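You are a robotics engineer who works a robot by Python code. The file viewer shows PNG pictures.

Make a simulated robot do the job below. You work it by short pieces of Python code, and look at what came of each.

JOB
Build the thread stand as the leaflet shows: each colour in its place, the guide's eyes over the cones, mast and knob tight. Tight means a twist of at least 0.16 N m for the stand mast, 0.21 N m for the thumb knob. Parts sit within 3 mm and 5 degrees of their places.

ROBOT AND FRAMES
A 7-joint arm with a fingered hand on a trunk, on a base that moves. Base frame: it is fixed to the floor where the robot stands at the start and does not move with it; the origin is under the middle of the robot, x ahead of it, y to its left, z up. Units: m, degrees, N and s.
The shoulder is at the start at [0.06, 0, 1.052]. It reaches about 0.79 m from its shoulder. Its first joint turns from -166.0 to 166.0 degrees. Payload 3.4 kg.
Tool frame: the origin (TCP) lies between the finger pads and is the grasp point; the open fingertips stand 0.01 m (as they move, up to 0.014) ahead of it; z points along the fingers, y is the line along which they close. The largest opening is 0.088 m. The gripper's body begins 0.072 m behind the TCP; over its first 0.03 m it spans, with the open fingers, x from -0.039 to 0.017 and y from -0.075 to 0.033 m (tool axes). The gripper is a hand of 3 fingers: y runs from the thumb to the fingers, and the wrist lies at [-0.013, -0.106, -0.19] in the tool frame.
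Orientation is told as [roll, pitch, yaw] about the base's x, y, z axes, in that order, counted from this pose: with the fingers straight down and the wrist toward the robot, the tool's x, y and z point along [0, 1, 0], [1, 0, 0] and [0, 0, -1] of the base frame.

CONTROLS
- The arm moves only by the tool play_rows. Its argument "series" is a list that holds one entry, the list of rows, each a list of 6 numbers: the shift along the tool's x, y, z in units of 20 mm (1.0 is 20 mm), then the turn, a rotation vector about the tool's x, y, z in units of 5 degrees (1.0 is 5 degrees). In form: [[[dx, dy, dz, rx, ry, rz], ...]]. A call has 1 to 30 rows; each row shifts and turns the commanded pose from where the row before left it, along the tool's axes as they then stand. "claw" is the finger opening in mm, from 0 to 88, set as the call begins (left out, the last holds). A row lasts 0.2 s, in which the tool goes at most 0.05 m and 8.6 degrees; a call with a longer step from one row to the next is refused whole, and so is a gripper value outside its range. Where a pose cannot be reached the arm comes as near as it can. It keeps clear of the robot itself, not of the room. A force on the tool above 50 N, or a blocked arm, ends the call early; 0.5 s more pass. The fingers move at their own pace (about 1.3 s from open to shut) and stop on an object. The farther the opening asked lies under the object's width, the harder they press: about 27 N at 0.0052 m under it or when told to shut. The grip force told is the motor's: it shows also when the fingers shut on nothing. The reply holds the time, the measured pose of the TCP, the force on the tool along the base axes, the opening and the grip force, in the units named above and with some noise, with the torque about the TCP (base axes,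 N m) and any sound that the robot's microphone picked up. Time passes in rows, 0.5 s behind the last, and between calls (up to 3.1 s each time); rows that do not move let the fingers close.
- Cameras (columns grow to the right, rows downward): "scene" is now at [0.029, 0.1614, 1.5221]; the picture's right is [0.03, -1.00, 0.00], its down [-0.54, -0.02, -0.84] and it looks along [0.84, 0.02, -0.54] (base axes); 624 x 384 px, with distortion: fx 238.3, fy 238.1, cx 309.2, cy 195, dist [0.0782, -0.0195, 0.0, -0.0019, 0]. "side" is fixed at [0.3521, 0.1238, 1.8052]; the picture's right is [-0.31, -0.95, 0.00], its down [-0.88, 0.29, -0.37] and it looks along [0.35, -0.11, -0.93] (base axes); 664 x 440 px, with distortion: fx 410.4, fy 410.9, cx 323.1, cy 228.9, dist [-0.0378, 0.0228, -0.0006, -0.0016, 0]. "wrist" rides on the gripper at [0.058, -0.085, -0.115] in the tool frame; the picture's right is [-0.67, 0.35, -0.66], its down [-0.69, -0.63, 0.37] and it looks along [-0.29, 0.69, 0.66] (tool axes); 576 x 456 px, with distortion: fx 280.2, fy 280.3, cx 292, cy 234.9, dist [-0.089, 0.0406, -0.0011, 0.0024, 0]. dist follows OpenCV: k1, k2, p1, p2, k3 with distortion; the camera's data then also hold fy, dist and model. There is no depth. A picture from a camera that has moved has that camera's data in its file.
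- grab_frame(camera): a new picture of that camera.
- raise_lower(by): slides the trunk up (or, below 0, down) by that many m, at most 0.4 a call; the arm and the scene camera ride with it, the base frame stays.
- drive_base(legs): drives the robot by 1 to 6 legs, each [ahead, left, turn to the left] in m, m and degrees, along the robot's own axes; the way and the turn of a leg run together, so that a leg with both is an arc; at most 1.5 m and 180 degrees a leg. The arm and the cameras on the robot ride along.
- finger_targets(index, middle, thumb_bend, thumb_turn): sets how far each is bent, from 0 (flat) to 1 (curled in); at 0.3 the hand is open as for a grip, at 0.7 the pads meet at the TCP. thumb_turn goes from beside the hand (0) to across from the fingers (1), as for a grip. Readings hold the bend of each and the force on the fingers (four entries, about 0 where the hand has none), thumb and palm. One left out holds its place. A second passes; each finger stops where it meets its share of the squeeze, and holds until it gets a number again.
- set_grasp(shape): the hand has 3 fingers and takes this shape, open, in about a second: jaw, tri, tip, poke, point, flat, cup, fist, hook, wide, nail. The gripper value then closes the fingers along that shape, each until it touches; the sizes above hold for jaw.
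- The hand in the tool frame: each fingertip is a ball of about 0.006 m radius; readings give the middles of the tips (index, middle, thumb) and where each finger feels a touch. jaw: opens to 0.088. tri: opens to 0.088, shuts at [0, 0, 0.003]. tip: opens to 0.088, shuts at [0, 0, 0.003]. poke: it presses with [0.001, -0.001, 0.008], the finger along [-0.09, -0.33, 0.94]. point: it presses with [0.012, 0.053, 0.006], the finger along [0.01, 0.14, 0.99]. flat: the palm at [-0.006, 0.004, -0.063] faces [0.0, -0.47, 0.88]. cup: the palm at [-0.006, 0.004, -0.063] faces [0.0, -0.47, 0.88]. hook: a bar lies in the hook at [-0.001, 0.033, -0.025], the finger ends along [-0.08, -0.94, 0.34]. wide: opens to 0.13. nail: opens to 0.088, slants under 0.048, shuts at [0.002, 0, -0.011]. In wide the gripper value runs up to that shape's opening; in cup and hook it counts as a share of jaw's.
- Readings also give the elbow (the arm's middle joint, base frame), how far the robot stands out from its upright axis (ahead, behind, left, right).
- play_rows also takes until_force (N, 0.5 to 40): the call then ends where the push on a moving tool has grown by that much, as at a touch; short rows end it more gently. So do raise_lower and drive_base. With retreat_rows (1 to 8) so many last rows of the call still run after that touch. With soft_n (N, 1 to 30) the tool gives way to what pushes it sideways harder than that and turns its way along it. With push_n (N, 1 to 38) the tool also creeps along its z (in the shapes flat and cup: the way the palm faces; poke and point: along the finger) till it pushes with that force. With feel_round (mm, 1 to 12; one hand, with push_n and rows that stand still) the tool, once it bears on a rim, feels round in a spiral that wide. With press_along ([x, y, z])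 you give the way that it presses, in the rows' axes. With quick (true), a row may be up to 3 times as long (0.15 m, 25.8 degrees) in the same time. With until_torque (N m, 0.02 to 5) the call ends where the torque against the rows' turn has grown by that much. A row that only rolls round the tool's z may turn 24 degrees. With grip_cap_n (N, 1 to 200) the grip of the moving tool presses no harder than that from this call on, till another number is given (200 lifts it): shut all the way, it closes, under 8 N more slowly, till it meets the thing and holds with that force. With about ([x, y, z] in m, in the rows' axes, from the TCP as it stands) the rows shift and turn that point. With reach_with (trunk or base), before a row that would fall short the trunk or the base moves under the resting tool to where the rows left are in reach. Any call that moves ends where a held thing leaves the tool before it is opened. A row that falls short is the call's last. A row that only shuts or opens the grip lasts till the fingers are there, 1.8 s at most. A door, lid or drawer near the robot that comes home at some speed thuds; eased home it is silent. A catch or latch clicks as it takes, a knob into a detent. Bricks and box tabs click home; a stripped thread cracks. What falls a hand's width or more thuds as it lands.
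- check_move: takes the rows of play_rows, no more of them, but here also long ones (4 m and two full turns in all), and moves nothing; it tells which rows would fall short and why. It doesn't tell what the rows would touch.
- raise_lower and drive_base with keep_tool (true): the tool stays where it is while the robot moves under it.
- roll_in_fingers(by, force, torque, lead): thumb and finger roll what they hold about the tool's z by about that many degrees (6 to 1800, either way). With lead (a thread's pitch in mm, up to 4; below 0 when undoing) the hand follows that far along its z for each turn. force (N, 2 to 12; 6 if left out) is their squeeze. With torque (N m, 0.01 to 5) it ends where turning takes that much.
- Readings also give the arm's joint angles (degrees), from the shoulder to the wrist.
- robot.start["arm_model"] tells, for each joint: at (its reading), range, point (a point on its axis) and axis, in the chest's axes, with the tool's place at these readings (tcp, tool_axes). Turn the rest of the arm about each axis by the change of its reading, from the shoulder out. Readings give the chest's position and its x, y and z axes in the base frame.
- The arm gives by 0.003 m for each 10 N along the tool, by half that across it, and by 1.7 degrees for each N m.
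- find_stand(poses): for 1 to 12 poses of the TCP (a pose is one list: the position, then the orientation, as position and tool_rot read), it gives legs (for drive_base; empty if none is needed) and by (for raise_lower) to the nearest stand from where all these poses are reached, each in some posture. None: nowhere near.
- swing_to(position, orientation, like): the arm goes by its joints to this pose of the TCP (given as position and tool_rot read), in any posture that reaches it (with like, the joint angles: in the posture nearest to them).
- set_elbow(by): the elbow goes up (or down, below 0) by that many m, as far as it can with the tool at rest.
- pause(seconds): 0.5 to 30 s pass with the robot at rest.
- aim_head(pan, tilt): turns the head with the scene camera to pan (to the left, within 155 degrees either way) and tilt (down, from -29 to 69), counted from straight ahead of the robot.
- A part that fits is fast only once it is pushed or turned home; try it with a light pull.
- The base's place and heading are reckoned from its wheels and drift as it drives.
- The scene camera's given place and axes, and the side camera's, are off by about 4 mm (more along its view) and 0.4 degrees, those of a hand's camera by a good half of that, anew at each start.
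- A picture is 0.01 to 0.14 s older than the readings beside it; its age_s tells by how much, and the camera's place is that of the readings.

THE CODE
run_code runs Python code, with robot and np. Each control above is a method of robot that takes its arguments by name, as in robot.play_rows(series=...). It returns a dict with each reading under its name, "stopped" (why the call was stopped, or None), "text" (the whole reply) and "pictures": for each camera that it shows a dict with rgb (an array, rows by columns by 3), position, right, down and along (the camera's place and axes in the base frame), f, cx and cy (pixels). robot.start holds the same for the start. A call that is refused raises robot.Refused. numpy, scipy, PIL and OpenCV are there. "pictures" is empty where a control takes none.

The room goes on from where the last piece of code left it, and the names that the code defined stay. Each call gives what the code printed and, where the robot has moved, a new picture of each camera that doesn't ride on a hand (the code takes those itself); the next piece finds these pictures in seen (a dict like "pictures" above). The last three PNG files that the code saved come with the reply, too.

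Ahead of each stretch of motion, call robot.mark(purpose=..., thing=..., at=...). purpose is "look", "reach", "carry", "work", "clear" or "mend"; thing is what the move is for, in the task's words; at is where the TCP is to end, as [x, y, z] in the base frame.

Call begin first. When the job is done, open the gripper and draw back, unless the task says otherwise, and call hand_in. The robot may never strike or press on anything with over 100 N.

Request:
begin()

```text
The code runs in /workdir/runs/start0.
clock: 0.0
position: [0.3872, -0.0064, 1.0409]
tool_rot: [0.0, 0.0, 0.0]
ft_force: [0.6, -0.2, -1.4]
ft_torque: [-0.01, -0.03, -0.01]
gripper_width: 0.0877
gripper_force: 0.1
shape: jaw
bend: [0.3, 0.3, 0.3, 0.97]
finger forces: [0.1, 0.0, 0.1, 0.0, 0.0, 0.0]
fingertips: [[0.0057, 0.0485, 0.0018], [-0.0087, 0.0501, 0.0021], [0.0006, -0.05, 0.0012]]
joint angles: [-5.1, -26.0, -8.1, 134.9, -2.7, 33.8, -1.7]
elbow: [-0.0206, -0.0124, 1.3017]
trunk travel left (down, up): [-0.525, 0.065]
robot x, y, heading: [0.0024, 0.0001, -0.0]
stands out: [0.451, 0.245, 0.237, 0.236]
chest position: [-0.0005, -0.0001, 1.0521]
chest axes: [[1.0, 0.0, 0.0007], [0.0, 1.0, -0.0005], [-0.0007, 0.0005, 1.0]]
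head pan, tilt: [1.7, 33.0]
at 0 s; pictures: scene, side
```

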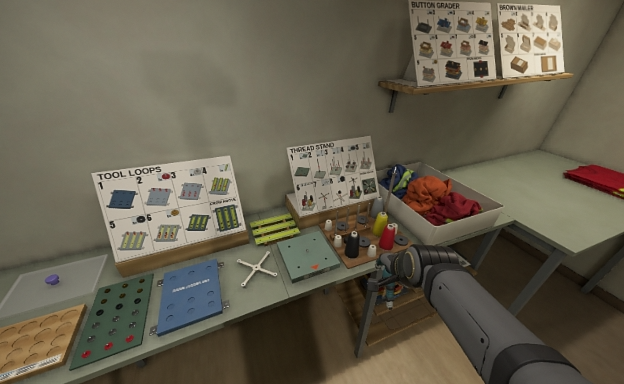

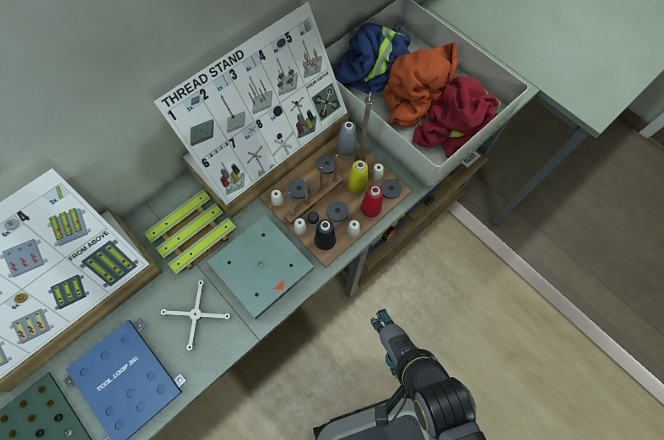

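```python
from PIL import Image
import cv2, os
print(robot.start.keys())
print(robot.start['pictures'].keys())
for k,v in robot.start['pictures'].items():
    print(k,{a:(b if a!='rgb' else b.shape) for a,b in v.items()})
print(robot.start['arm_model'])
s=robot.start['pictures']['side']['rgb']
def crop(im,x0,y0,x1,y1,z,name):
    c=im[y0:y1,x0:x1]
    c=cv2.resize(c,None,fx=z,fy=z,interpolation=cv2.INTER_CUBIC)
    Image.fromarray(c).save(name)
crop(s,150,0,360,210,5,'a.png')
crop(s,150,90,430,360,4,'b.png')
print(os.getcwd())
```

```text
dict_keys(['stopped', 'text', 'clock', 'position', 'tool_rot', 'ft_force', 'ft_torque', 'gripper_width', 'gripper_force', 'shape', 'bend', 'finger forces', 'fingertips', 'joint angles', 'elbow', 'trunk travel left (down, up)', 'robot x, y, heading', 'stands out', 'chest position', 'chest axes', 'head pan, tilt', 'pictures', 'arm_model'])
dict_keys(['scene', 'wrist', 'side'])
scene {'position': array([0.029 , 0.1614, 1.5221]), 'right': array([ 2.950e-02, -9.996e-01,  5.000e-04]), 'down': array([-0.5439, -0.0165, -0.839 ]), 'along': array([ 0.8386,  0.0245, -0.5441]), 'f': 238.3, 'cx': 309.2, 'cy': 195.0, 'fy': 238.1, 'dist': array([ 0.0782, -0.0195,  0.    , -0.0019,  0.    ]), 'model': 'radial', 'age_s': 0.021, 'rgb': (384, 624, 3)}
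wrist {'position': array([0.3016, 0.052 , 1.1553]), 'right': array([ 0.3472, -0.6711,  0.655 ]), 'down': array([-0.6307, -0.684 , -0.3665]), 'along': array([ 0.694 , -0.2858, -0.6608]), 'f': 280.2, 'cx': 292.0, 'cy': 234.9, 'fy': 280.3, 'dist': array([-0.089 ,  0.0406, -0.0011,  0.0024,  0.    ]), 'model': 'radial', 'age_s': 0.048, 'rgb': (456, 576, 3)}
side {'position': array([0.3521, 0.1238, 1.8052]), 'right': array([-0.3101, -0.9507,  0.    ]), 'down': array([-0.8848,  0.2886, -0.3658]), 'along': array([ 0.3478, -0.1134, -0.9307]), 'f': 410.4, 'cx': 323.1, 'cy': 228.9, 'fy': 410.9, 'dist': array([-0.0378,  0.0228, -0.0006, -0.0016,  0.    ]), 'model': 'radial', 'age_s': 0.097, 'rgb': (440, 664, 3)}
{'at': [-5.1, -25.98, -8.14, 134.95, -2.69, 33.85, -1.67], 'range': [[-164.0, 164.0], [-84.0, 118.0], [-147.0, 147.0], [2.0, 147.0], [-164.0, 164.0], [-115.0, 115.0], [-172.0, 172.0]], 'point': [[0.0607, -0.0005, -0.1532], [0.0608, -0.0005, 0.0003], [0.0267, -0.0036, 0.0706], [-0.0219, -0.0129, 0.2493], [0.0832, -0.017, 0.2489], [0.2826, -0.0204, 0.1794], [0.3247, -0.0204, 0.1235]], 'axis': [[-0.0007, 0.0005, -1.0], [-0.0889, 0.996, 0.0006], [-0.4357, -0.0394, 0.8992], [0.0388, 0.9973, 0.0625], [0.9442, -0.0162, -0.3289], [0.0234, 0.9996, 0.0181], [0.6013, 0.0004, -0.799]], 'slides': [False, False, False, False, False, False, False], 'tcp': [0.3884, -0.0076, -0.0105], 'tool_axes': [[0.0001, 1.0, 0.0006], [1.0, -0.0001, -0.0007], [-0.0007, 0.0006, -1.0]]}
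/workdir/runs/start0
at 0 s; pictures: a.png, b.png
```

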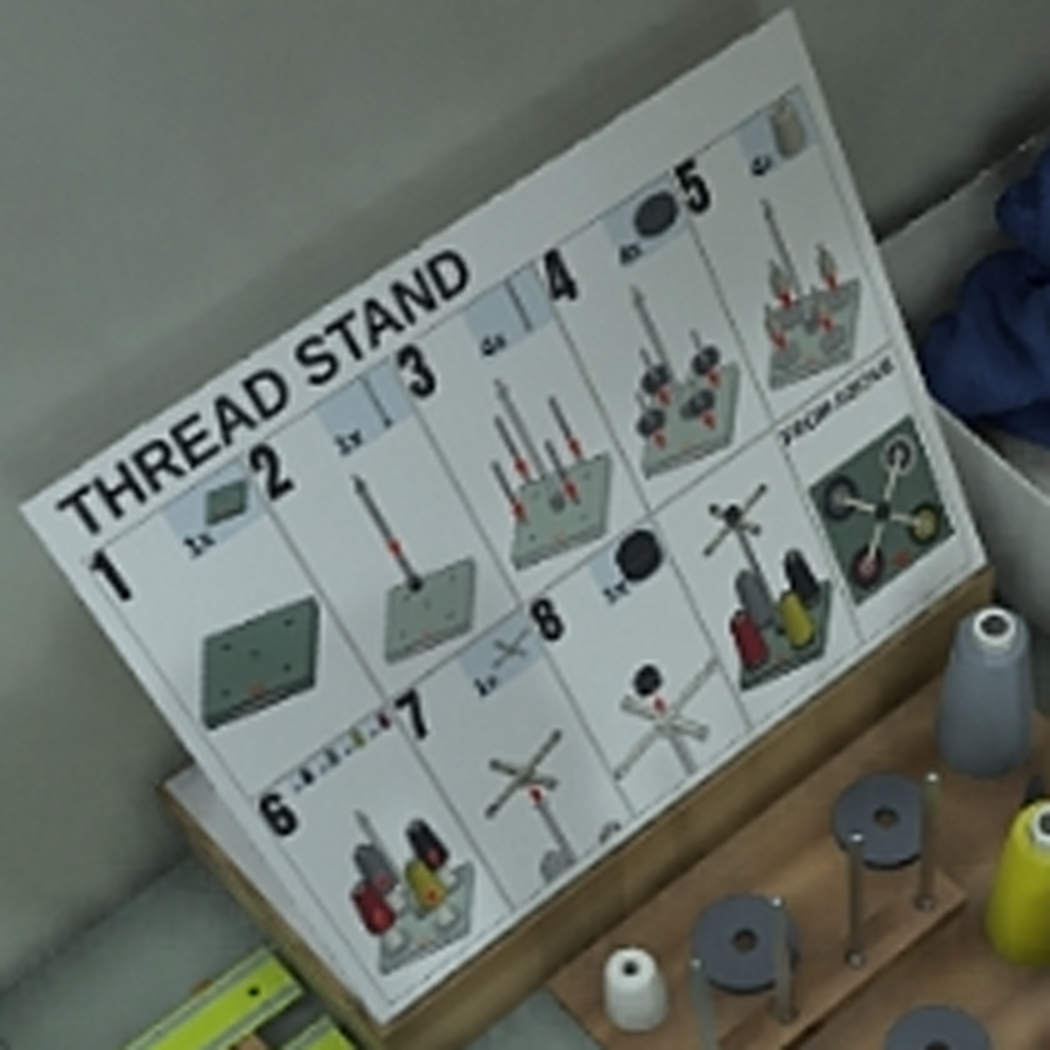

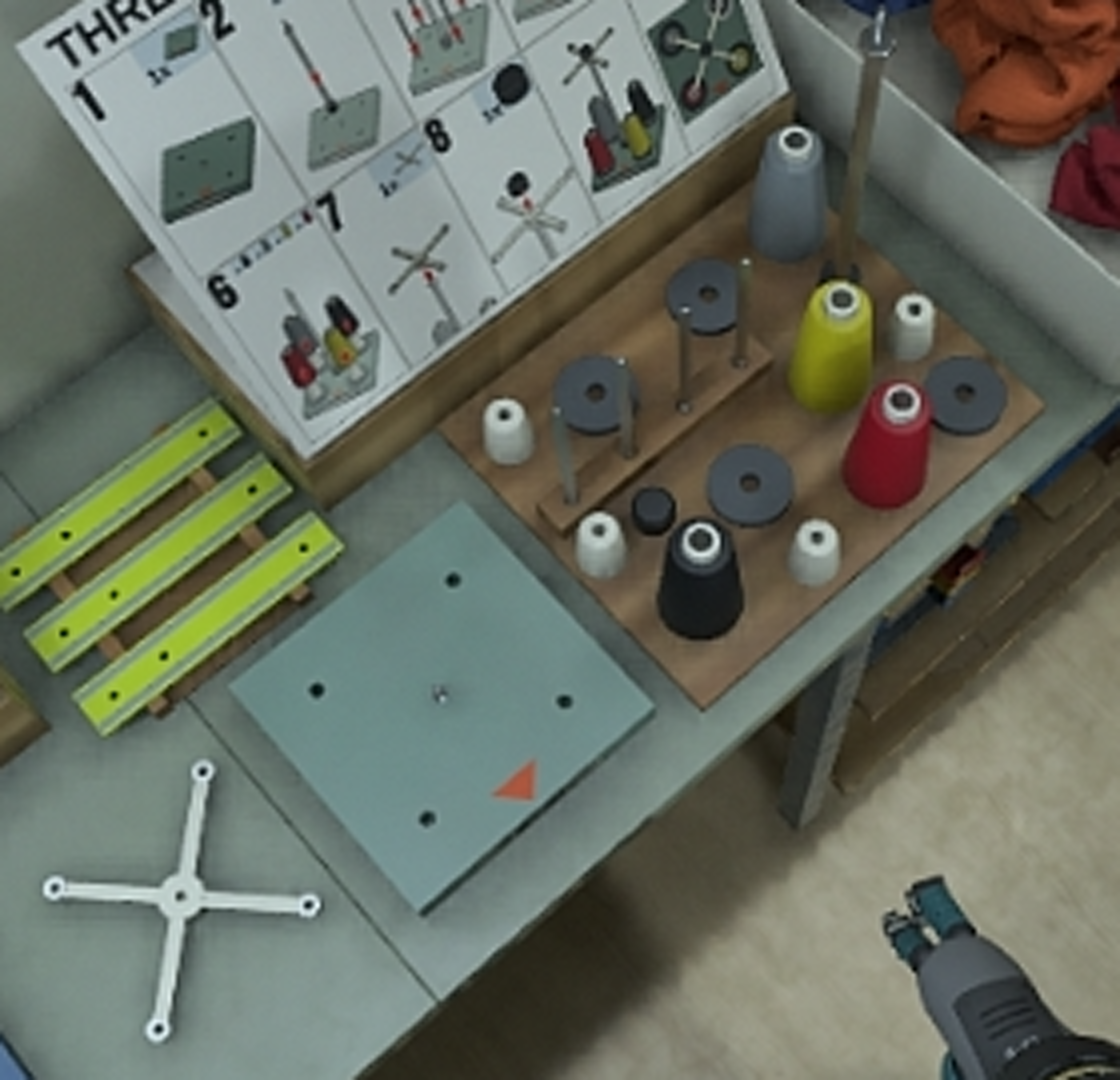

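```python
def grab(cam,n=1):
    ps=[]
    for i in range(n):
        r=robot.grab_frame(camera=cam)
        ps.append(r['pictures'][cam] if 'pictures' in r else r)
    p=dict(ps[-1]); p['rgb']=np.mean([q['rgb'].astype(float) for q in ps],0).round().astype(np.uint8)
    return p
r=robot.grab_frame(camera='wrist'); print(r.keys(), r['text'])
W0=grab('wrist',4); S0=grab('side',8); C0=grab('scene',8)
crop(W0['rgb'],0,0,576,456,2,'a.png')
crop(C0['rgb'],220,120,440,310,5,'b.png')
crop(S0['rgb'],280,40,360,140,10,'c.png')
print(robot.grab_frame(camera='side')['text'])
```

```text
dict_keys(['stopped', 'text', 'taken', 'pictures']) taken
taken
at 0 s; pictures: a.png, b.png, c.png
```

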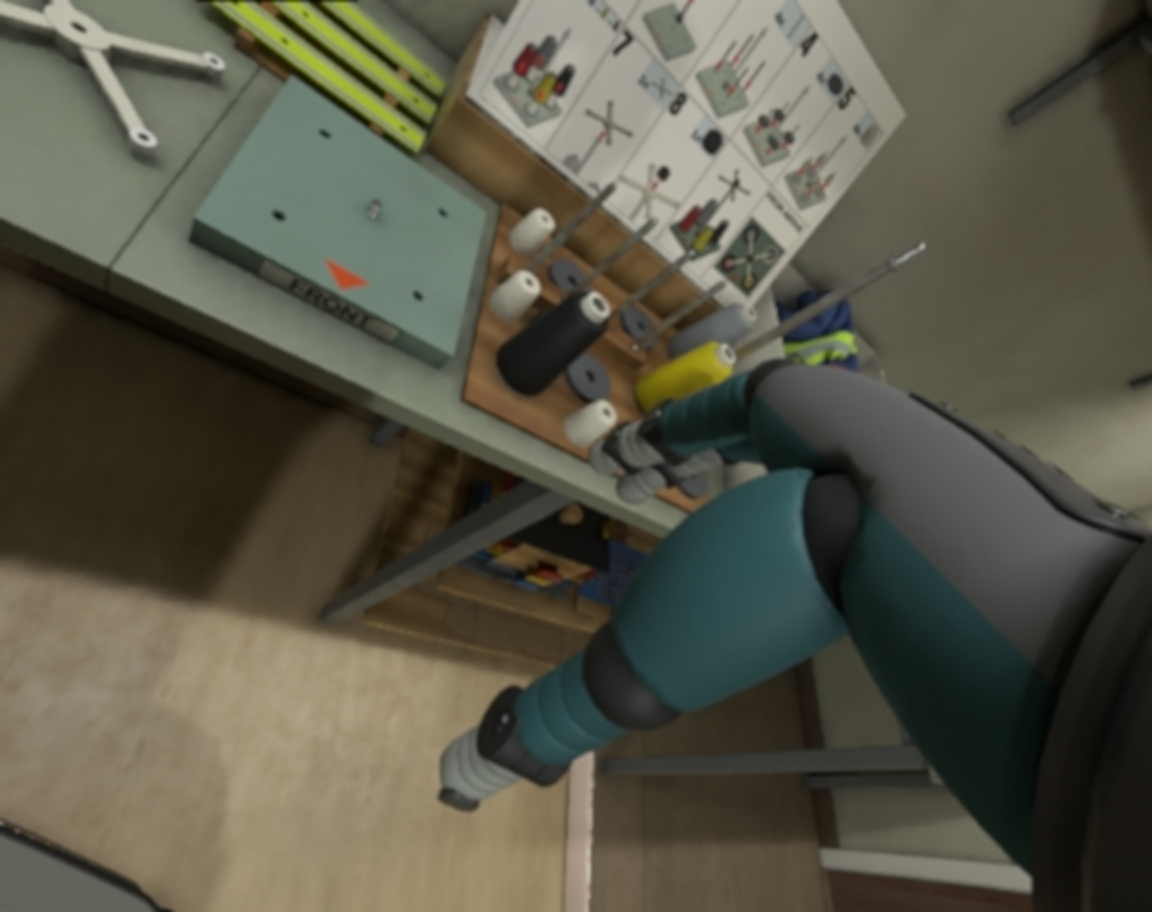

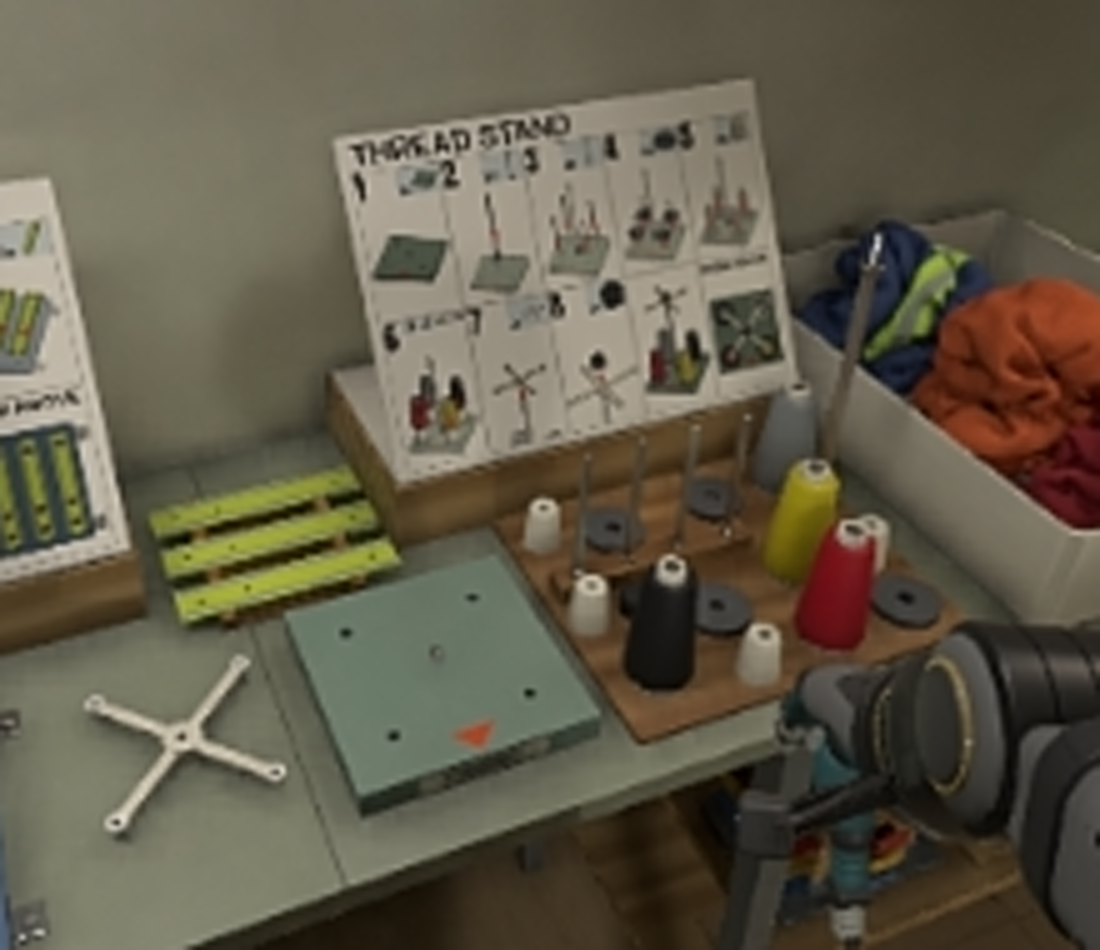

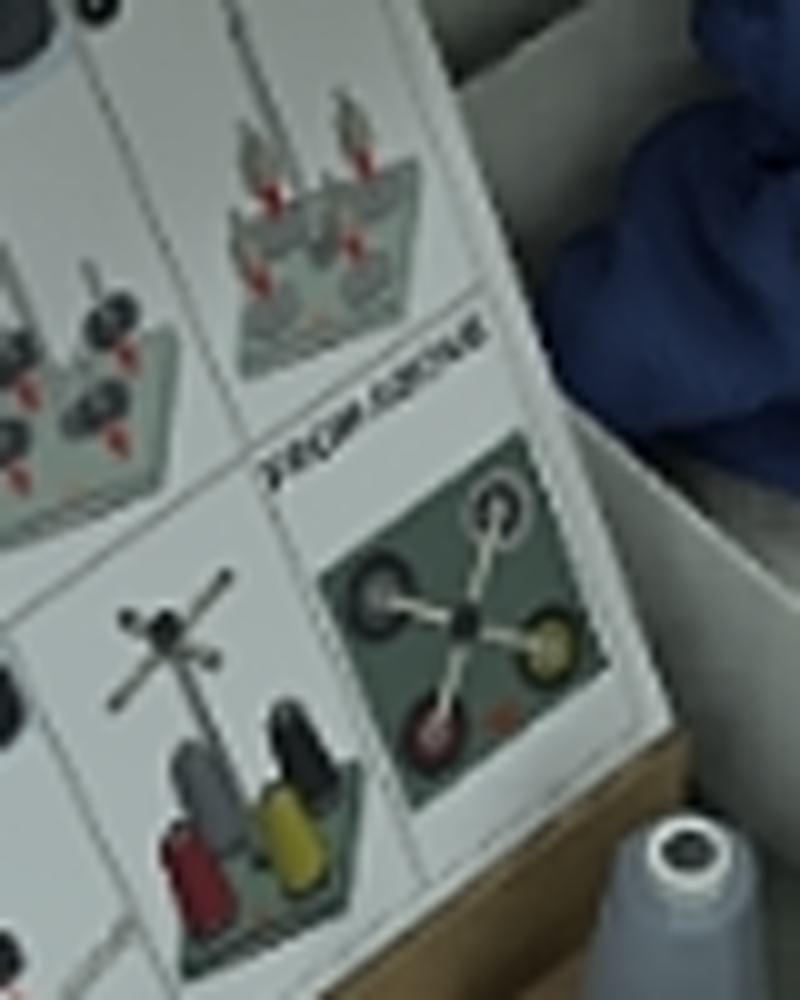

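```python
from scipy.spatial.transform import Rotation as Rot
from scipy.optimize import least_squares
np.set_printoptions(precision=4,suppress=True,linewidth=160)
def KD(p):
    return np.array([[p['f'],0,p['cx']],[0,p.get('fy',p['f']),p['cy']],[0,0,1.]]),np.array(p['dist'],float)
def RC(p):
    R=np.array([p['right'],p['down'],p['along']],float)
    u,s,v=np.linalg.svd(R); return u@v
def proj(p,X):
    X=np.atleast_2d(np.array(X,float)); K,D=KD(p)
    Xc=(X-p['position'])@RC(p).T
    uv,_=cv2.projectPoints(Xc,np.zeros(3),np.zeros(3),K,D)
    return uv.reshape(-1,2)
def ray(p,uv):
    K,D=KD(p)
    n=cv2.undistortPointsIter(np.array(uv,float).reshape(-1,1,2),K,D,None,None,(3,100,1e-10)).reshape(2)
    d=RC(p).T@np.array([n[0],n[1],1]); return d/np.linalg.norm(d)
def onz(p,uv,z):
    d=ray(p,uv); o=np.array(p['position']); return o+d*(z-o[2])/d[2]
def tri(obs):
    A=np.zeros((3,3));b=np.zeros(3)
    for p,uv in obs:
        d=ray(p,uv);M=np.eye(3)-np.outer(d,d);A+=M;b+=M@p['position']
    X=np.linalg.solve(A,b)
    return X,[ (proj(p,X)[0]-uv).round(1) for p,uv in obs]
def view(p,x0,y0,x1,y1,z,name,pts=None,step=10,gain=1.0,lines=None):
    im=p['rgb'] if isinstance(p,dict) else p
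    x0=int(x0);y0=int(y0);x1=int(x1);y1=int(y1)
    M=np.array([[z,0,-x0*z],[0,z,-y0*z]],float)
    c=cv2.warpAffine(im,M,(int((x1-x0)*z),int((y1-y0)*z)),flags=cv2.INTER_CUBIC)
    if gain!=1: c=(255*(c/255.)**(1/gain)).astype(np.uint8)
    c=np.ascontiguousarray(c)
    for x in range((x0//step+1)*step,x1,step):
        cv2.line(c,(int((x-x0)*z),0),(int((x-x0)*z),8),(255,255,0),1); cv2.putText(c,str(x),(int((x-x0)*z)-12,20),0,0.38,(255,255,0),1)
    for y in range((y0//step+1)*step,y1,step):
        cv2.line(c,(0,int((y-y0)*z)),(8,int((y-y0)*z)),(255,255,0),1); cv2.putText(c,str(y),(10,int((y-y0)*z)+4),0,0.38,(255,255,0),1)
    if pts is not None:
        for u,v in np.atleast_2d(pts):
            cv2.circle(c,(int(round((u-x0)*z*16)),int(round((v-y0)*z*16))),24,(255,0,255),-1,cv2.LINE_AA,4)
    if lines is not None:
        for L in lines:
            q=np.round((np.array(L)-[x0,y0])*z*16).astype(np.int32)
            cv2.polylines(c,[q],False,(0,255,255),1,cv2.LINE_AA,4)
    if name: Image.fromarray(c).save(name)
    return c
view(S0,255,85,415,275,6,'a.png')
view(C0,315,160,420,275,10,'b.png')
view(W0,225,80,470,250,5,'c.png')
```

```text
at 0 s; pictures: a.png, b.png, c.png
```

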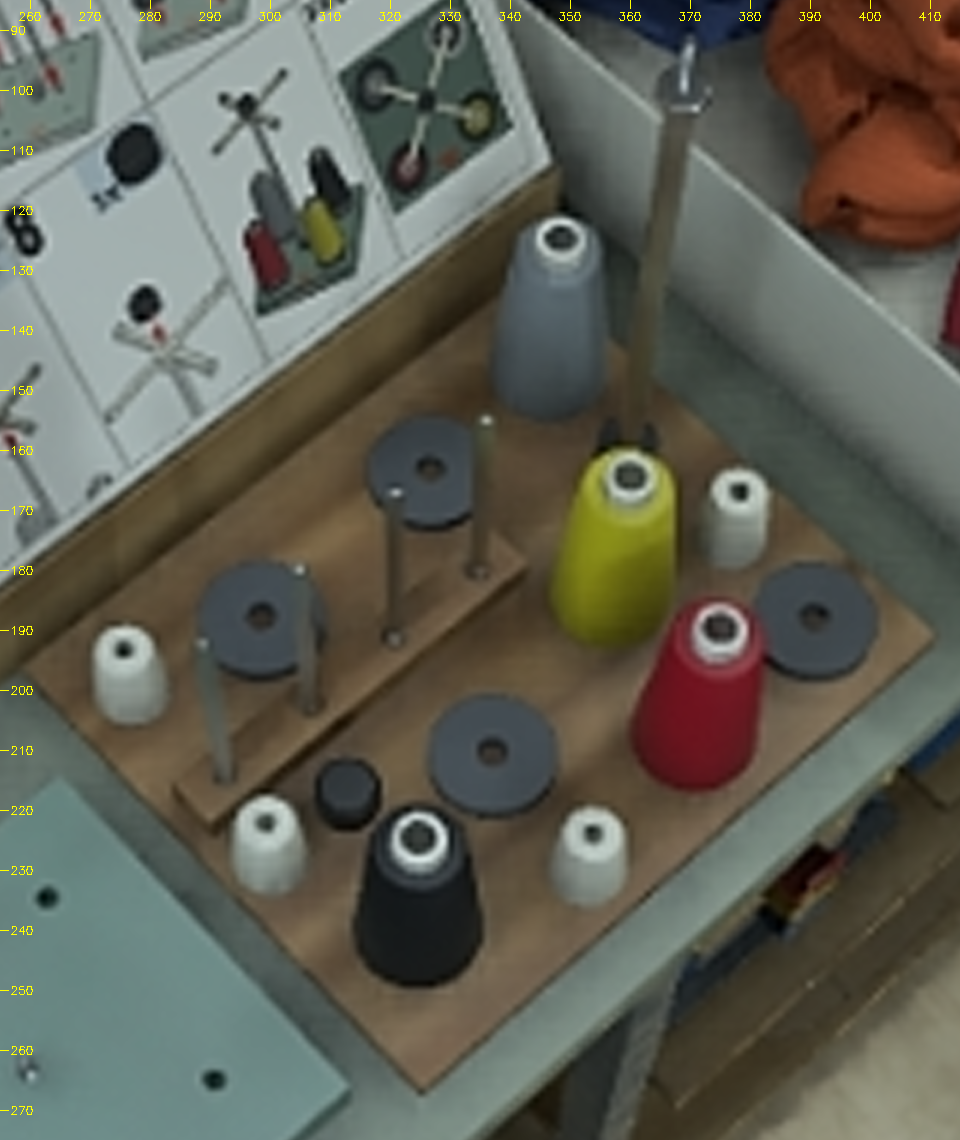

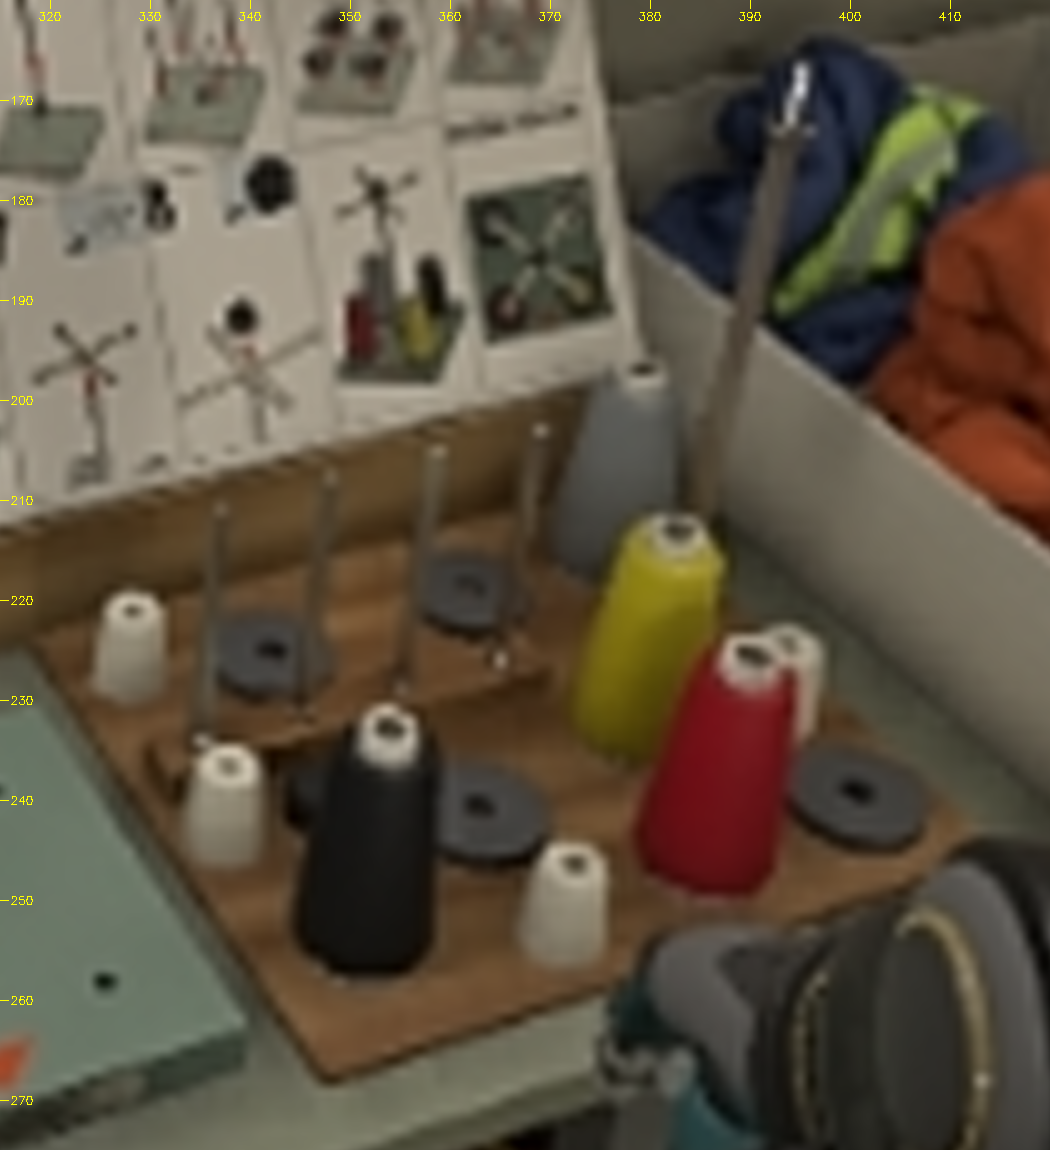

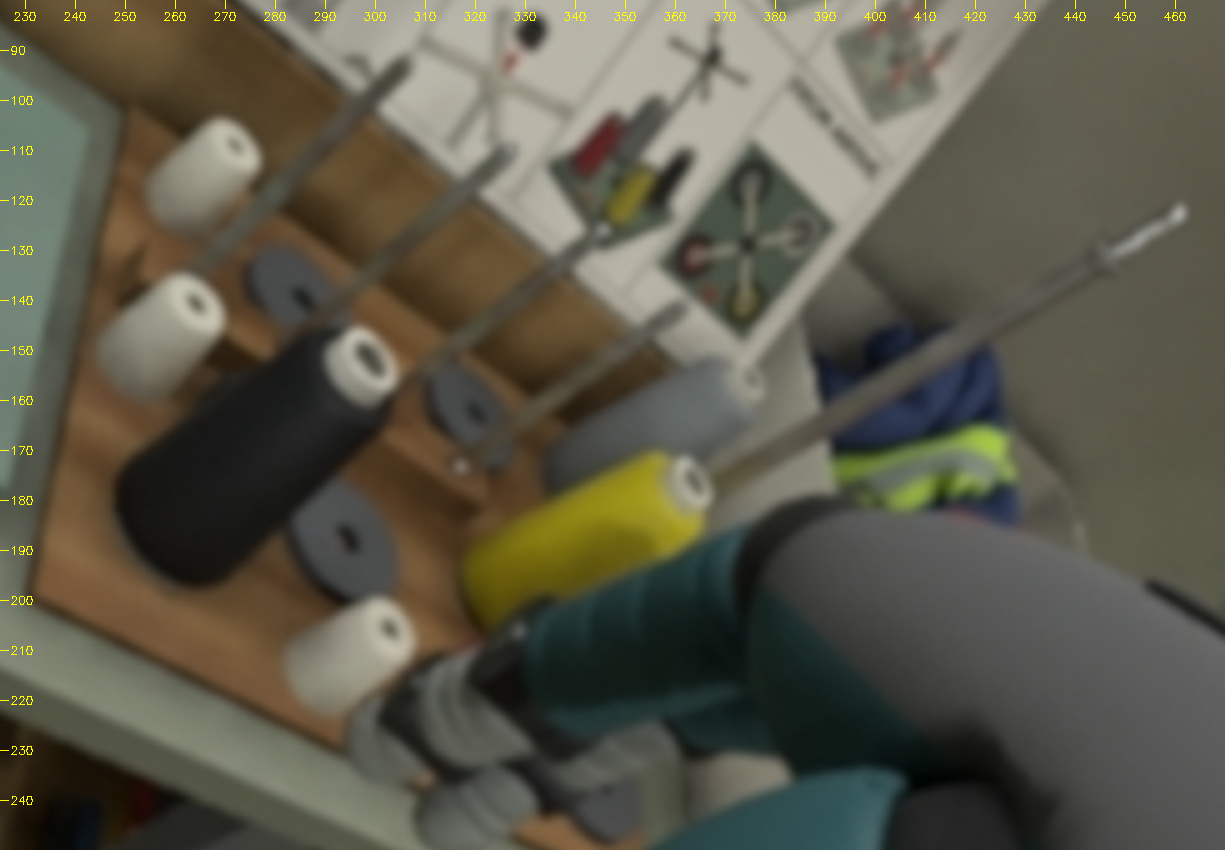

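```python
view(S0,150,205,325,360,6,'a.png')
view(C0,230,225,345,292,10,'b.png')
view(W0,0,0,255,195,4.5,'c.png')
```

```text
at 0 s; pictures: a.png, b.png, c.png
```

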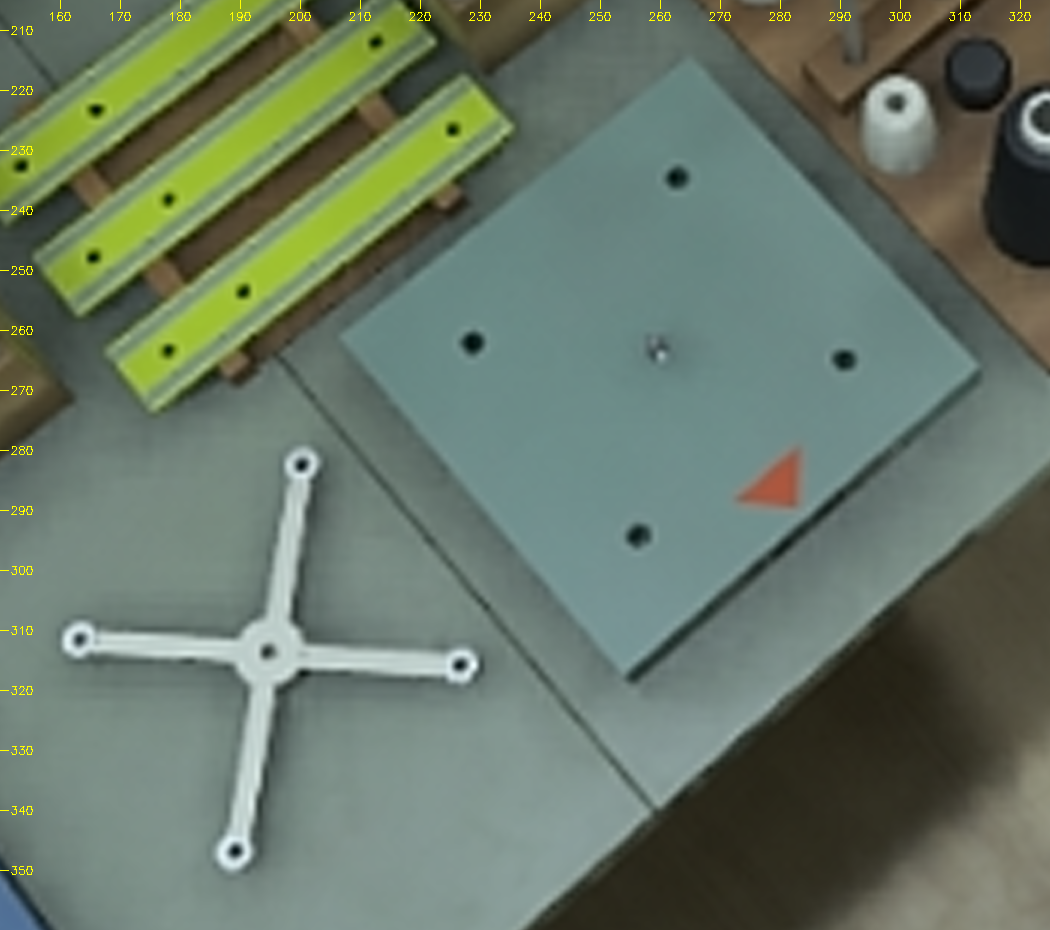

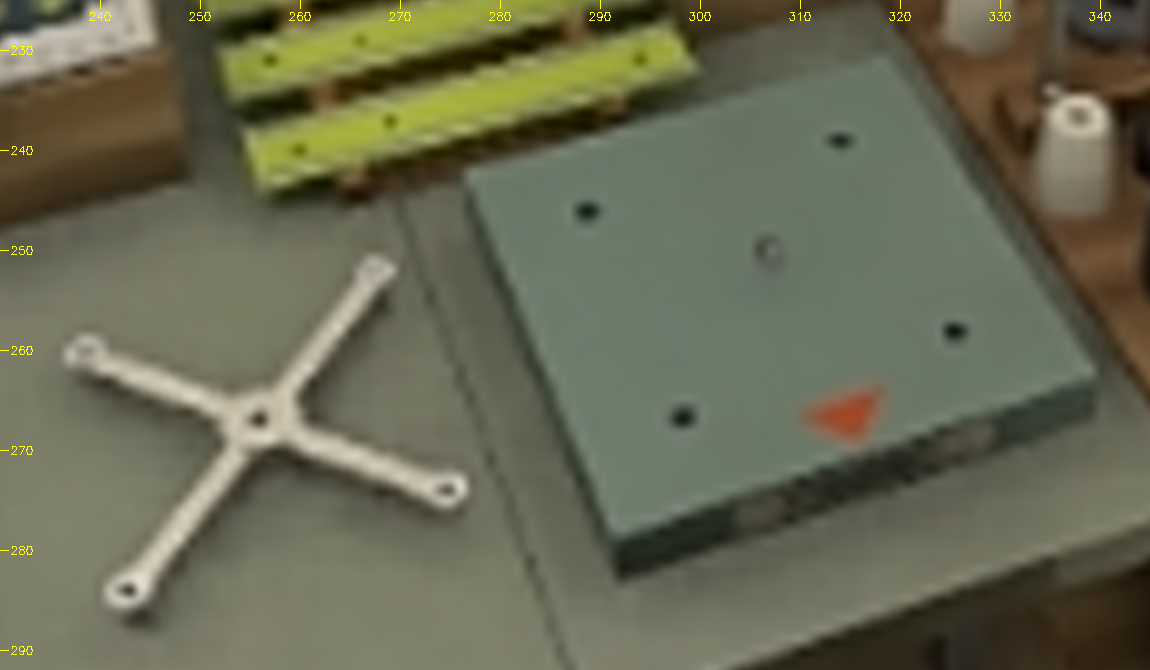

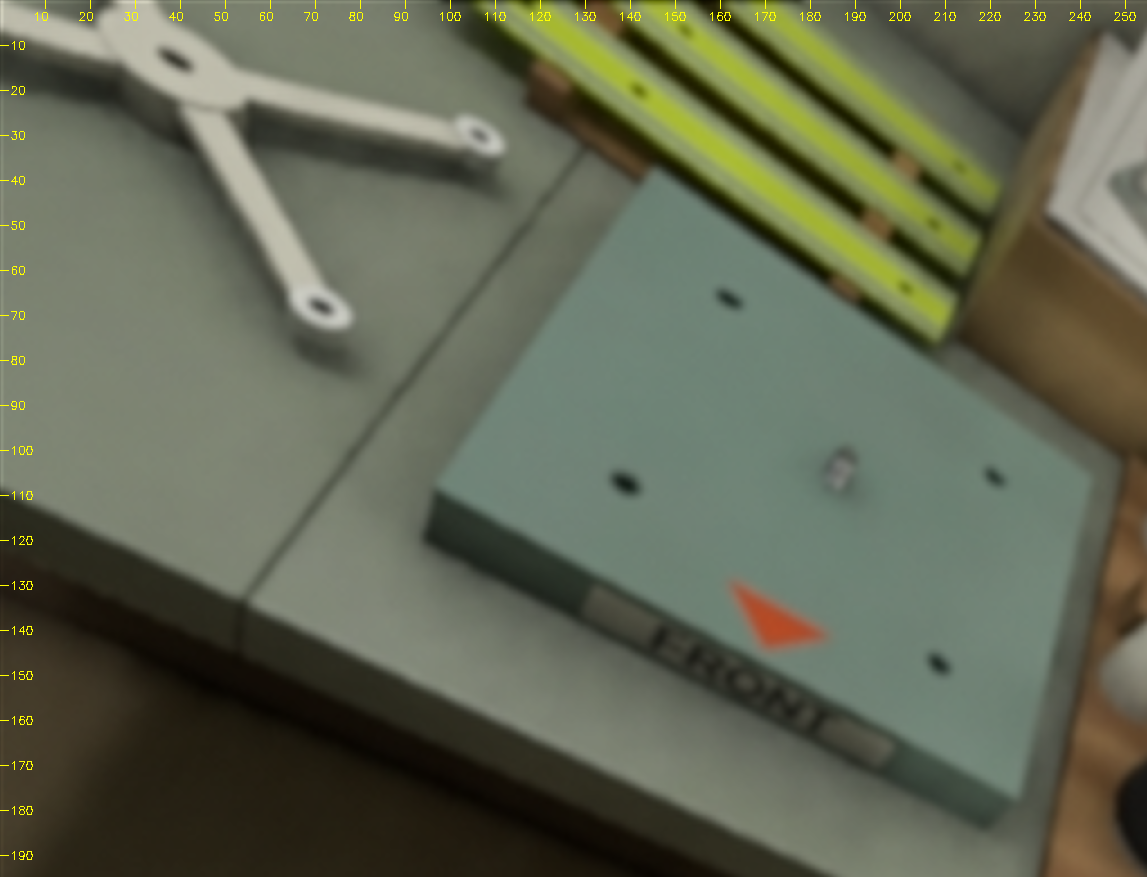

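```python
IM={'S0':S0,'C0':C0,'W0':W0}
for k,c in [('S0','side'),('C0','scene'),('W0','wrist')]: IM[k]['cam']=c
OBS=[]
def add(im,x0,y0,z,d,sig=0.5):
    for k,(a,b) in d.items():
        OBS[:]=[o for o in OBS if not(o[0]==im and o[1]==k)]
        OBS.append((im,k,np.array([x0+a/z,y0+b/z]),sig))
add('S0',255,85,6,dict(mtop=(688,44),msh=(685,92),grey=(561,237),yellow=(630,476),red=(720,628),black=(418,837),hA=(124,649),hB=(266,822),hC=(593,833),hD=(739,491),dA=(261,616),dB=(430,468),dC=(492,752),dD=(815,617),p1=(203,645),p2=(300,571),p3=(396,493),p4=(486,421),tFL=(422,1092),tBL=(20,672)))
add('C0',315,160,10,dict(mtop=(803,65),msh=(793,130),grey=(645,371),yellow=(678,531),red=(750,655),black=(390,729),hA=(133,610),hB=(229,766),hC=(575,864),hD=(790,643),dA=(272,650),dB=(472,587),dC=(479,805),dD=(856,791),p1=(221,508),p2=(332,477),p3=(437,451),p4=(541,429),tFL=(330,1078)))
add('W0',225,80,5,dict(mtop=(1181,211),msh=(1103,256),grey=(748,381),yellow=(693,481),black=(368,362),hA=(236,148),hB=(196,303),hC=(389,629),dA=(302,297),dB=(477,412),dC=(348,538),p1=(404,65),p2=(508,150),p3=(602,231),p4=(682,308),tFL=(30,598),tBL=(130,108)))
add('S0',150,205,6,dict(BL=(473,343),BR=(677,177),FR=(844,360),FL=(638,535),cBL=(340,338),cBR=(690,57),cFR=(981,369),cFL=(628,678),g0=(268,652),gB=(301,465),gR=(460,665),gF=(235,851),gL=(79,639),aF=(797,507),aL=(735,499),aR=(800,446)))
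add('C0',230,225,10,dict(BL=(587,211),BR=(840,140),FR=(954,331),FL=(683,417),cBL=(464,174),cBR=(886,54),cFR=(1098,376),cFL=(616,543),g0=(259,419),gB=(375,269),gR=(446,488),gF=(128,590),gL=(85,352)))
add('W0',0,0,4.5,dict(BL=(729,299),BR=(994,477),FR=(938,663),FL=(625,483),cBL=(655,167),cBR=(1093,478),cFR=(1018,797),cFL=(435,488),g0=(176,59),gB=(480,135),gR=(321,306),aF=(765,650),aL=(727,578),aR=(831,636)))
CORR={'side':np.zeros(6),'scene':np.zeros(6),'wrist':np.zeros(6)}
def corr(p,c=None):
    if c is None: c=CORR[p['cam']]
    q=dict(p); R=RC(p)
    q['position']=np.array(p['position'])+R.T@c[:3]
    R2=Rot.from_rotvec(c[3:]).as_matrix()@R
    q['right'],q['down'],q['along']=R2
    return q
def bundle(verbose=True):
    names=sorted({o[1] for o in OBS if sum(1 for x in OBS if x[1]==o[1])>1})
    X0=np.array([tri([(IM[o[0]],o[2]) for o in OBS if o[1]==n])[0] for n in names])
    cams=['side','scene','wrist']
    sg={'side':[.003,.003,.005]+[np.radians(.3)]*3,'scene':[.003,.003,.005]+[np.radians(.3)]*3,'wrist':[.0017,.0017,.0028]+[np.radians(.17)]*3}
    byim={k:[o for o in OBS if o[0]==k and o[1] in names] for k in IM}
    def f(x):
        r=[];X=x[18:].reshape(-1,3)
        for k,os_ in byim.items():
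            if not os_: continue
            i=cams.index(IM[k]['cam']);q=corr(IM[k],x[6*i:6*i+6])
            uv=proj(q,X[[names.index(o[1]) for o in os_]])
            r.append(((uv-np.array([o[2] for o in os_]))/np.array([o[3] for o in os_])[:,None]).ravel())
        for i,c in enumerate(cams): r.append(x[6*i:6*i+6]/sg[c])
        return np.concatenate(r)
    s=least_squares(f,np.r_[np.zeros(18),X0.ravel()],loss='soft_l1',x_scale=0.001)
    for i,c in enumerate(cams): CORR[c]=s.x[6*i:6*i+6]
    P=dict(zip(names,s.x[18:].reshape(-1,3)))
    if verbose:
        print('rms',np.sqrt(np.mean(s.fun**2)))
        for c in cams: print(c,CORR[c][:3]*1000,np.degrees(CORR[c][3:]))
        for n in names: print(n,P[n],[ (o[0],tuple((proj(corr(IM[o[0]]),P[n])[0]-o[2]).round(1).tolist())) for o in OBS if o[1]==n])
    return P
P=bundle()
```

```text
rms 0.29691145006505154
side [ 0.2913  0.8743 -0.7331] [ 0.1317 -0.0056 -0.0777]
scene [ 0.9268  1.4429 -2.9847] [ 0.4592 -0.2457  0.4831]
wrist [ 0.2028 -0.8544  0.8689] [-0.0555  0.0183 -0.0617]
BL [0.7011 0.255  0.8317] [('S0', (-0.1, 0.0)), ('C0', (0.0, 0.1)), ('W0', (0.0, -0.0))]
BR [0.7453 0.1559 0.8318] [('S0', (-0.1, 0.1)), ('C0', (-0.0, -0.1)), ('W0', (0.0, 0.0))]
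FL [0.6025 0.2107 0.8313] [('S0', (-0.0, 0.1)), ('C0', (-0.1, 0.1)), ('W0', (0.1, 0.0))]
FR [0.6467 0.1115 0.8315] [('S0', (-0.0, 0.0)), ('C0', (0.0, -0.1)), ('W0', (-0.0, 0.0))]
aF [0.594  0.1465 0.8312] [('S0', (0.1, -0.1)), ('W0', (-0.1, -0.0))]
aL [0.6041 0.1707 0.8318] [('S0', (-0.4, 0.3)), ('W0', (0.2, 0.1))]
aR [0.6172 0.1384 0.8332] [('S0', (0.1, -0.1)), ('W0', (-0.1, -0.0))]
black [0.6878 0.0098 0.9231] [('S0', (0.1, -0.0)), ('C0', (-0.0, 0.1)), ('W0', (-0.0, -0.1))]
cBL [0.7198 0.3063 0.833 ] [('S0', (0.0, -0.0)), ('C0', (0.0, -0.2)), ('W0', (-0.1, 0.0))]
cBR [0.7972 0.1356 0.832 ] [('S0', (0.2, -0.2)), ('C0', (0.3, 0.1)), ('W0', (-0.2, -0.2))]
cFL [0.5485 0.2288 0.8333] [('S0', (-0.1, 0.0)), ('C0', (0.1, -0.2)), ('W0', (-0.0, 0.1))]
cFR [0.6246 0.0594 0.835 ] [('S0', (-0.0, -0.0)), ('C0', (0.1, -0.1)), ('W0', (-0.1, 0.0))]
dA [0.8485 0.0312 0.8229] [('S0', (-0.2, 0.1)), ('C0', (-0.1, -0.0)), ('W0', (0.2, 0.2))]
dB [ 0.8961 -0.0646  0.8243] [('S0', (-0.0, 0.0)), ('C0', (-0.2, -0.1)), ('W0', (0.1, 0.1))]
dC [ 0.7538 -0.0461  0.8231] [('S0', (0.1, -0.0)), ('C0', (0.0, 0.1)), ('W0', (-0.0, -0.1))]
dD [ 0.7716 -0.2044  0.8221] [('S0', (-0.1, 0.0)), ('C0', (0.2, 0.0))]
g0 [0.6049 0.364  0.8222] [('S0', (-0.0, 0.0)), ('C0', (0.0, -0.0)), ('W0', (0.0, 0.0))]
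gB [0.6758 0.3351 0.8225] [('S0', (0.0, -0.1)), ('C0', (-0.0, 0.3)), ('W0', (0.0, -0.1))]
gF [0.5333 0.3919 0.8223] [('S0', (0.0, -0.0)), ('C0', (-0.0, -0.0))]
gL [0.6332 0.4347 0.823 ] [('S0', (-0.0, 0.0)), ('C0', (0.0, 0.0))]
gR [0.5762 0.2921 0.8223] [('S0', (-0.0, 0.1)), ('C0', (-0.1, 0.1)), ('W0', (0.1, -0.0))]
grey [ 0.9317 -0.135   0.9226] [('S0', (0.1, -0.0)), ('C0', (-0.0, 0.0)), ('W0', (-0.0, -0.0))]
hA [0.8367 0.0939 0.853 ] [('S0', (0.0, -0.1)), ('C0', (0.2, 0.1)), ('W0', (-0.1, -0.1))]
hB [0.7402 0.0596 0.854 ] [('S0', (-0.1, 0.0)), ('C0', (0.1, -0.1)), ('W0', (-0.0, 0.0))]
hC [ 0.6932 -0.0689  0.8536] [('S0', (0.0, 0.0)), ('C0', (-0.0, -0.1)), ('W0', (-0.0, 0.0))]
hD [ 0.8256 -0.1847  0.8552] [('S0', (0.0, -0.0)), ('C0', (-0.0, -0.0))]
msh [ 0.8748 -0.1527  1.0781] [('S0', (-0.2, 0.1)), ('C0', (-0.3, -0.4)), ('W0', (0.1, 0.3))]
mtop [ 0.8732 -0.1515  1.1064] [('S0', (0.4, 0.0)), ('C0', (0.1, -0.2)), ('W0', (-0.2, -0.2))]
p1 [0.7769 0.0679 0.9549] [('S0', (-0.0, -0.0)), ('C0', (0.0, 0.1)), ('W0', (0.0, -0.0))]
p2 [0.7947 0.0234 0.9571] [('S0', (-0.1, -0.0)), ('C0', (-0.1, 0.4)), ('W0', (0.2, 0.0))]
p3 [ 0.816  -0.0222  0.957 ] [('S0', (-0.3, 0.0)), ('C0', (0.1, 0.2)), ('W0', (0.1, 0.1))]
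p4 [ 0.8372 -0.0676  0.9547] [('S0', (-0.0, -0.0)), ('C0', (0.1, 0.1)), ('W0', (0.0, -0.0))]
red [ 0.7352 -0.1325  0.9241] [('S0', (-0.1, 0.0)), ('C0', (0.1, 0.0))]
tBL [0.8602 0.1392 0.8139] [('S0', (0.3, -0.1)), ('W0', (-0.2, -0.1))]
tFL [0.621  0.0291 0.8103] [('S0', (0.3, -0.1)), ('C0', (-0.3, 0.4)), ('W0', (0.0, -0.2))]
yellow [ 0.811  -0.1218  0.9252] [('S0', (-0.0, 0.0)), ('C0', (-0.1, -0.1)), ('W0', (0.0, 0.1))]
at 0 s; pictures: none, as the robot has not moved
```

```python
Sc=corr(S0);Cc=corr(C0);Wc=corr(W0)
ang=np.arctan2(*(P['BL']+P['BR']-P['FL']-P['FR'])[[1,0]]);print(np.degrees(ang))
U=np.array([np.cos(ang),np.sin(ang),0]);V=np.array([-np.sin(ang),np.cos(ang),0])
def uv(X): return np.array([X@U,X@V,X[2]])
for n in P: print(n,uv(P[n]))
X=tri([(Sc,(260,340)),(Wc,(54.5,133.5))]);print('edge',X,uv(X[0]))
for q in [(237.5,360),(325,282),(410,205)]: print(uv(onz(Sc,q,X[0][2])))
print('leg foot',uv(onz(Sc,(350,297),0)),uv(onz(Cc,(359,358),0)))
for z in (0.15,0.25,0.35): print('chassis corner',onz(Sc,(314,429),z),onz(Sc,(388,399),z))
view(S0,280,130,664,440,3,'a.png',gain=1.6,step=20)
view(C0,180,200,520,384,3.5,'b.png',gain=1.6,step=20)
view(S0,335,80,395,185,10,'c.png',gain=1.6)
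```

```text
24.211953110662705
BL [ 0.744  -0.055   0.8317]
BR [ 0.7437 -0.1635  0.8318]
FL [ 0.6359 -0.0549  0.8313]
FR [ 0.6355 -0.1635  0.8315]
aF [ 0.6019 -0.11    0.8312]
aL [ 0.621  -0.0921  0.8318]
aR [ 0.6197 -0.1269  0.8332]
black [ 0.6313 -0.2731  0.9231]
cBL [ 0.7821 -0.0158  0.833 ]
cBR [ 0.7827 -0.2033  0.832 ]
cFL [ 0.5941 -0.0162  0.8333]
cFR [ 0.594  -0.2019  0.835 ]
dA [ 0.7867 -0.3195  0.8229]
dB [ 0.7907 -0.4264  0.8243]
dC [ 0.6686 -0.3512  0.8231]
dD [ 0.6199 -0.5029  0.8221]
g0 [0.701  0.0839 0.8222]
gB [0.7538 0.0285 0.8225]
gF [0.6471 0.1387 0.8223]
gL [0.7558 0.1368 0.823 ]
gR [0.6453 0.0302 0.8223]
grey [ 0.7943 -0.5052  0.9226]
hA [ 0.8016 -0.2575  0.853 ]
hB [ 0.6996 -0.2492  0.854 ]
hC [ 0.6039 -0.3471  0.8536]
hD [ 0.6772 -0.507   0.8552]
msh [ 0.7352 -0.498   1.0781]
mtop [ 0.7343 -0.4963  1.1064]
p1 [ 0.7364 -0.2567  0.9549]
p2 [ 0.7344 -0.3046  0.9571]
p3 [ 0.7351 -0.3549  0.957 ]
p4 [ 0.7358 -0.405   0.9547]
red [ 0.6162 -0.4223  0.9241]
tBL [ 0.8416 -0.2258  0.8139]
tFL [ 0.5783 -0.2282  0.8103]
yellow [ 0.6897 -0.4437  0.9252]
edge (array([0.4993, 0.2332, 0.8071]), [array([-0.1,  0.2]), array([0.7, 0.1])]) [0.551  0.0079 0.8071]
[0.5513 0.075  0.8071]
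[ 0.5514 -0.2013  0.8071]
[ 0.5531 -0.5116  0.8071]
leg foot [ 0.572  -0.3751  0.    ] [ 0.5753 -0.3855  0.    ]
chassis corner [0.2283 0.1993 0.15  ] [ 0.2389 -0.0955  0.15  ]
chassis corner [0.2357 0.1947 0.25  ] [ 0.2456 -0.0822  0.25  ]
chassis corner [0.2431 0.1901 0.35  ] [ 0.2524 -0.069   0.35  ]
at 0 s; pictures: a.png, b.png, c.png
```

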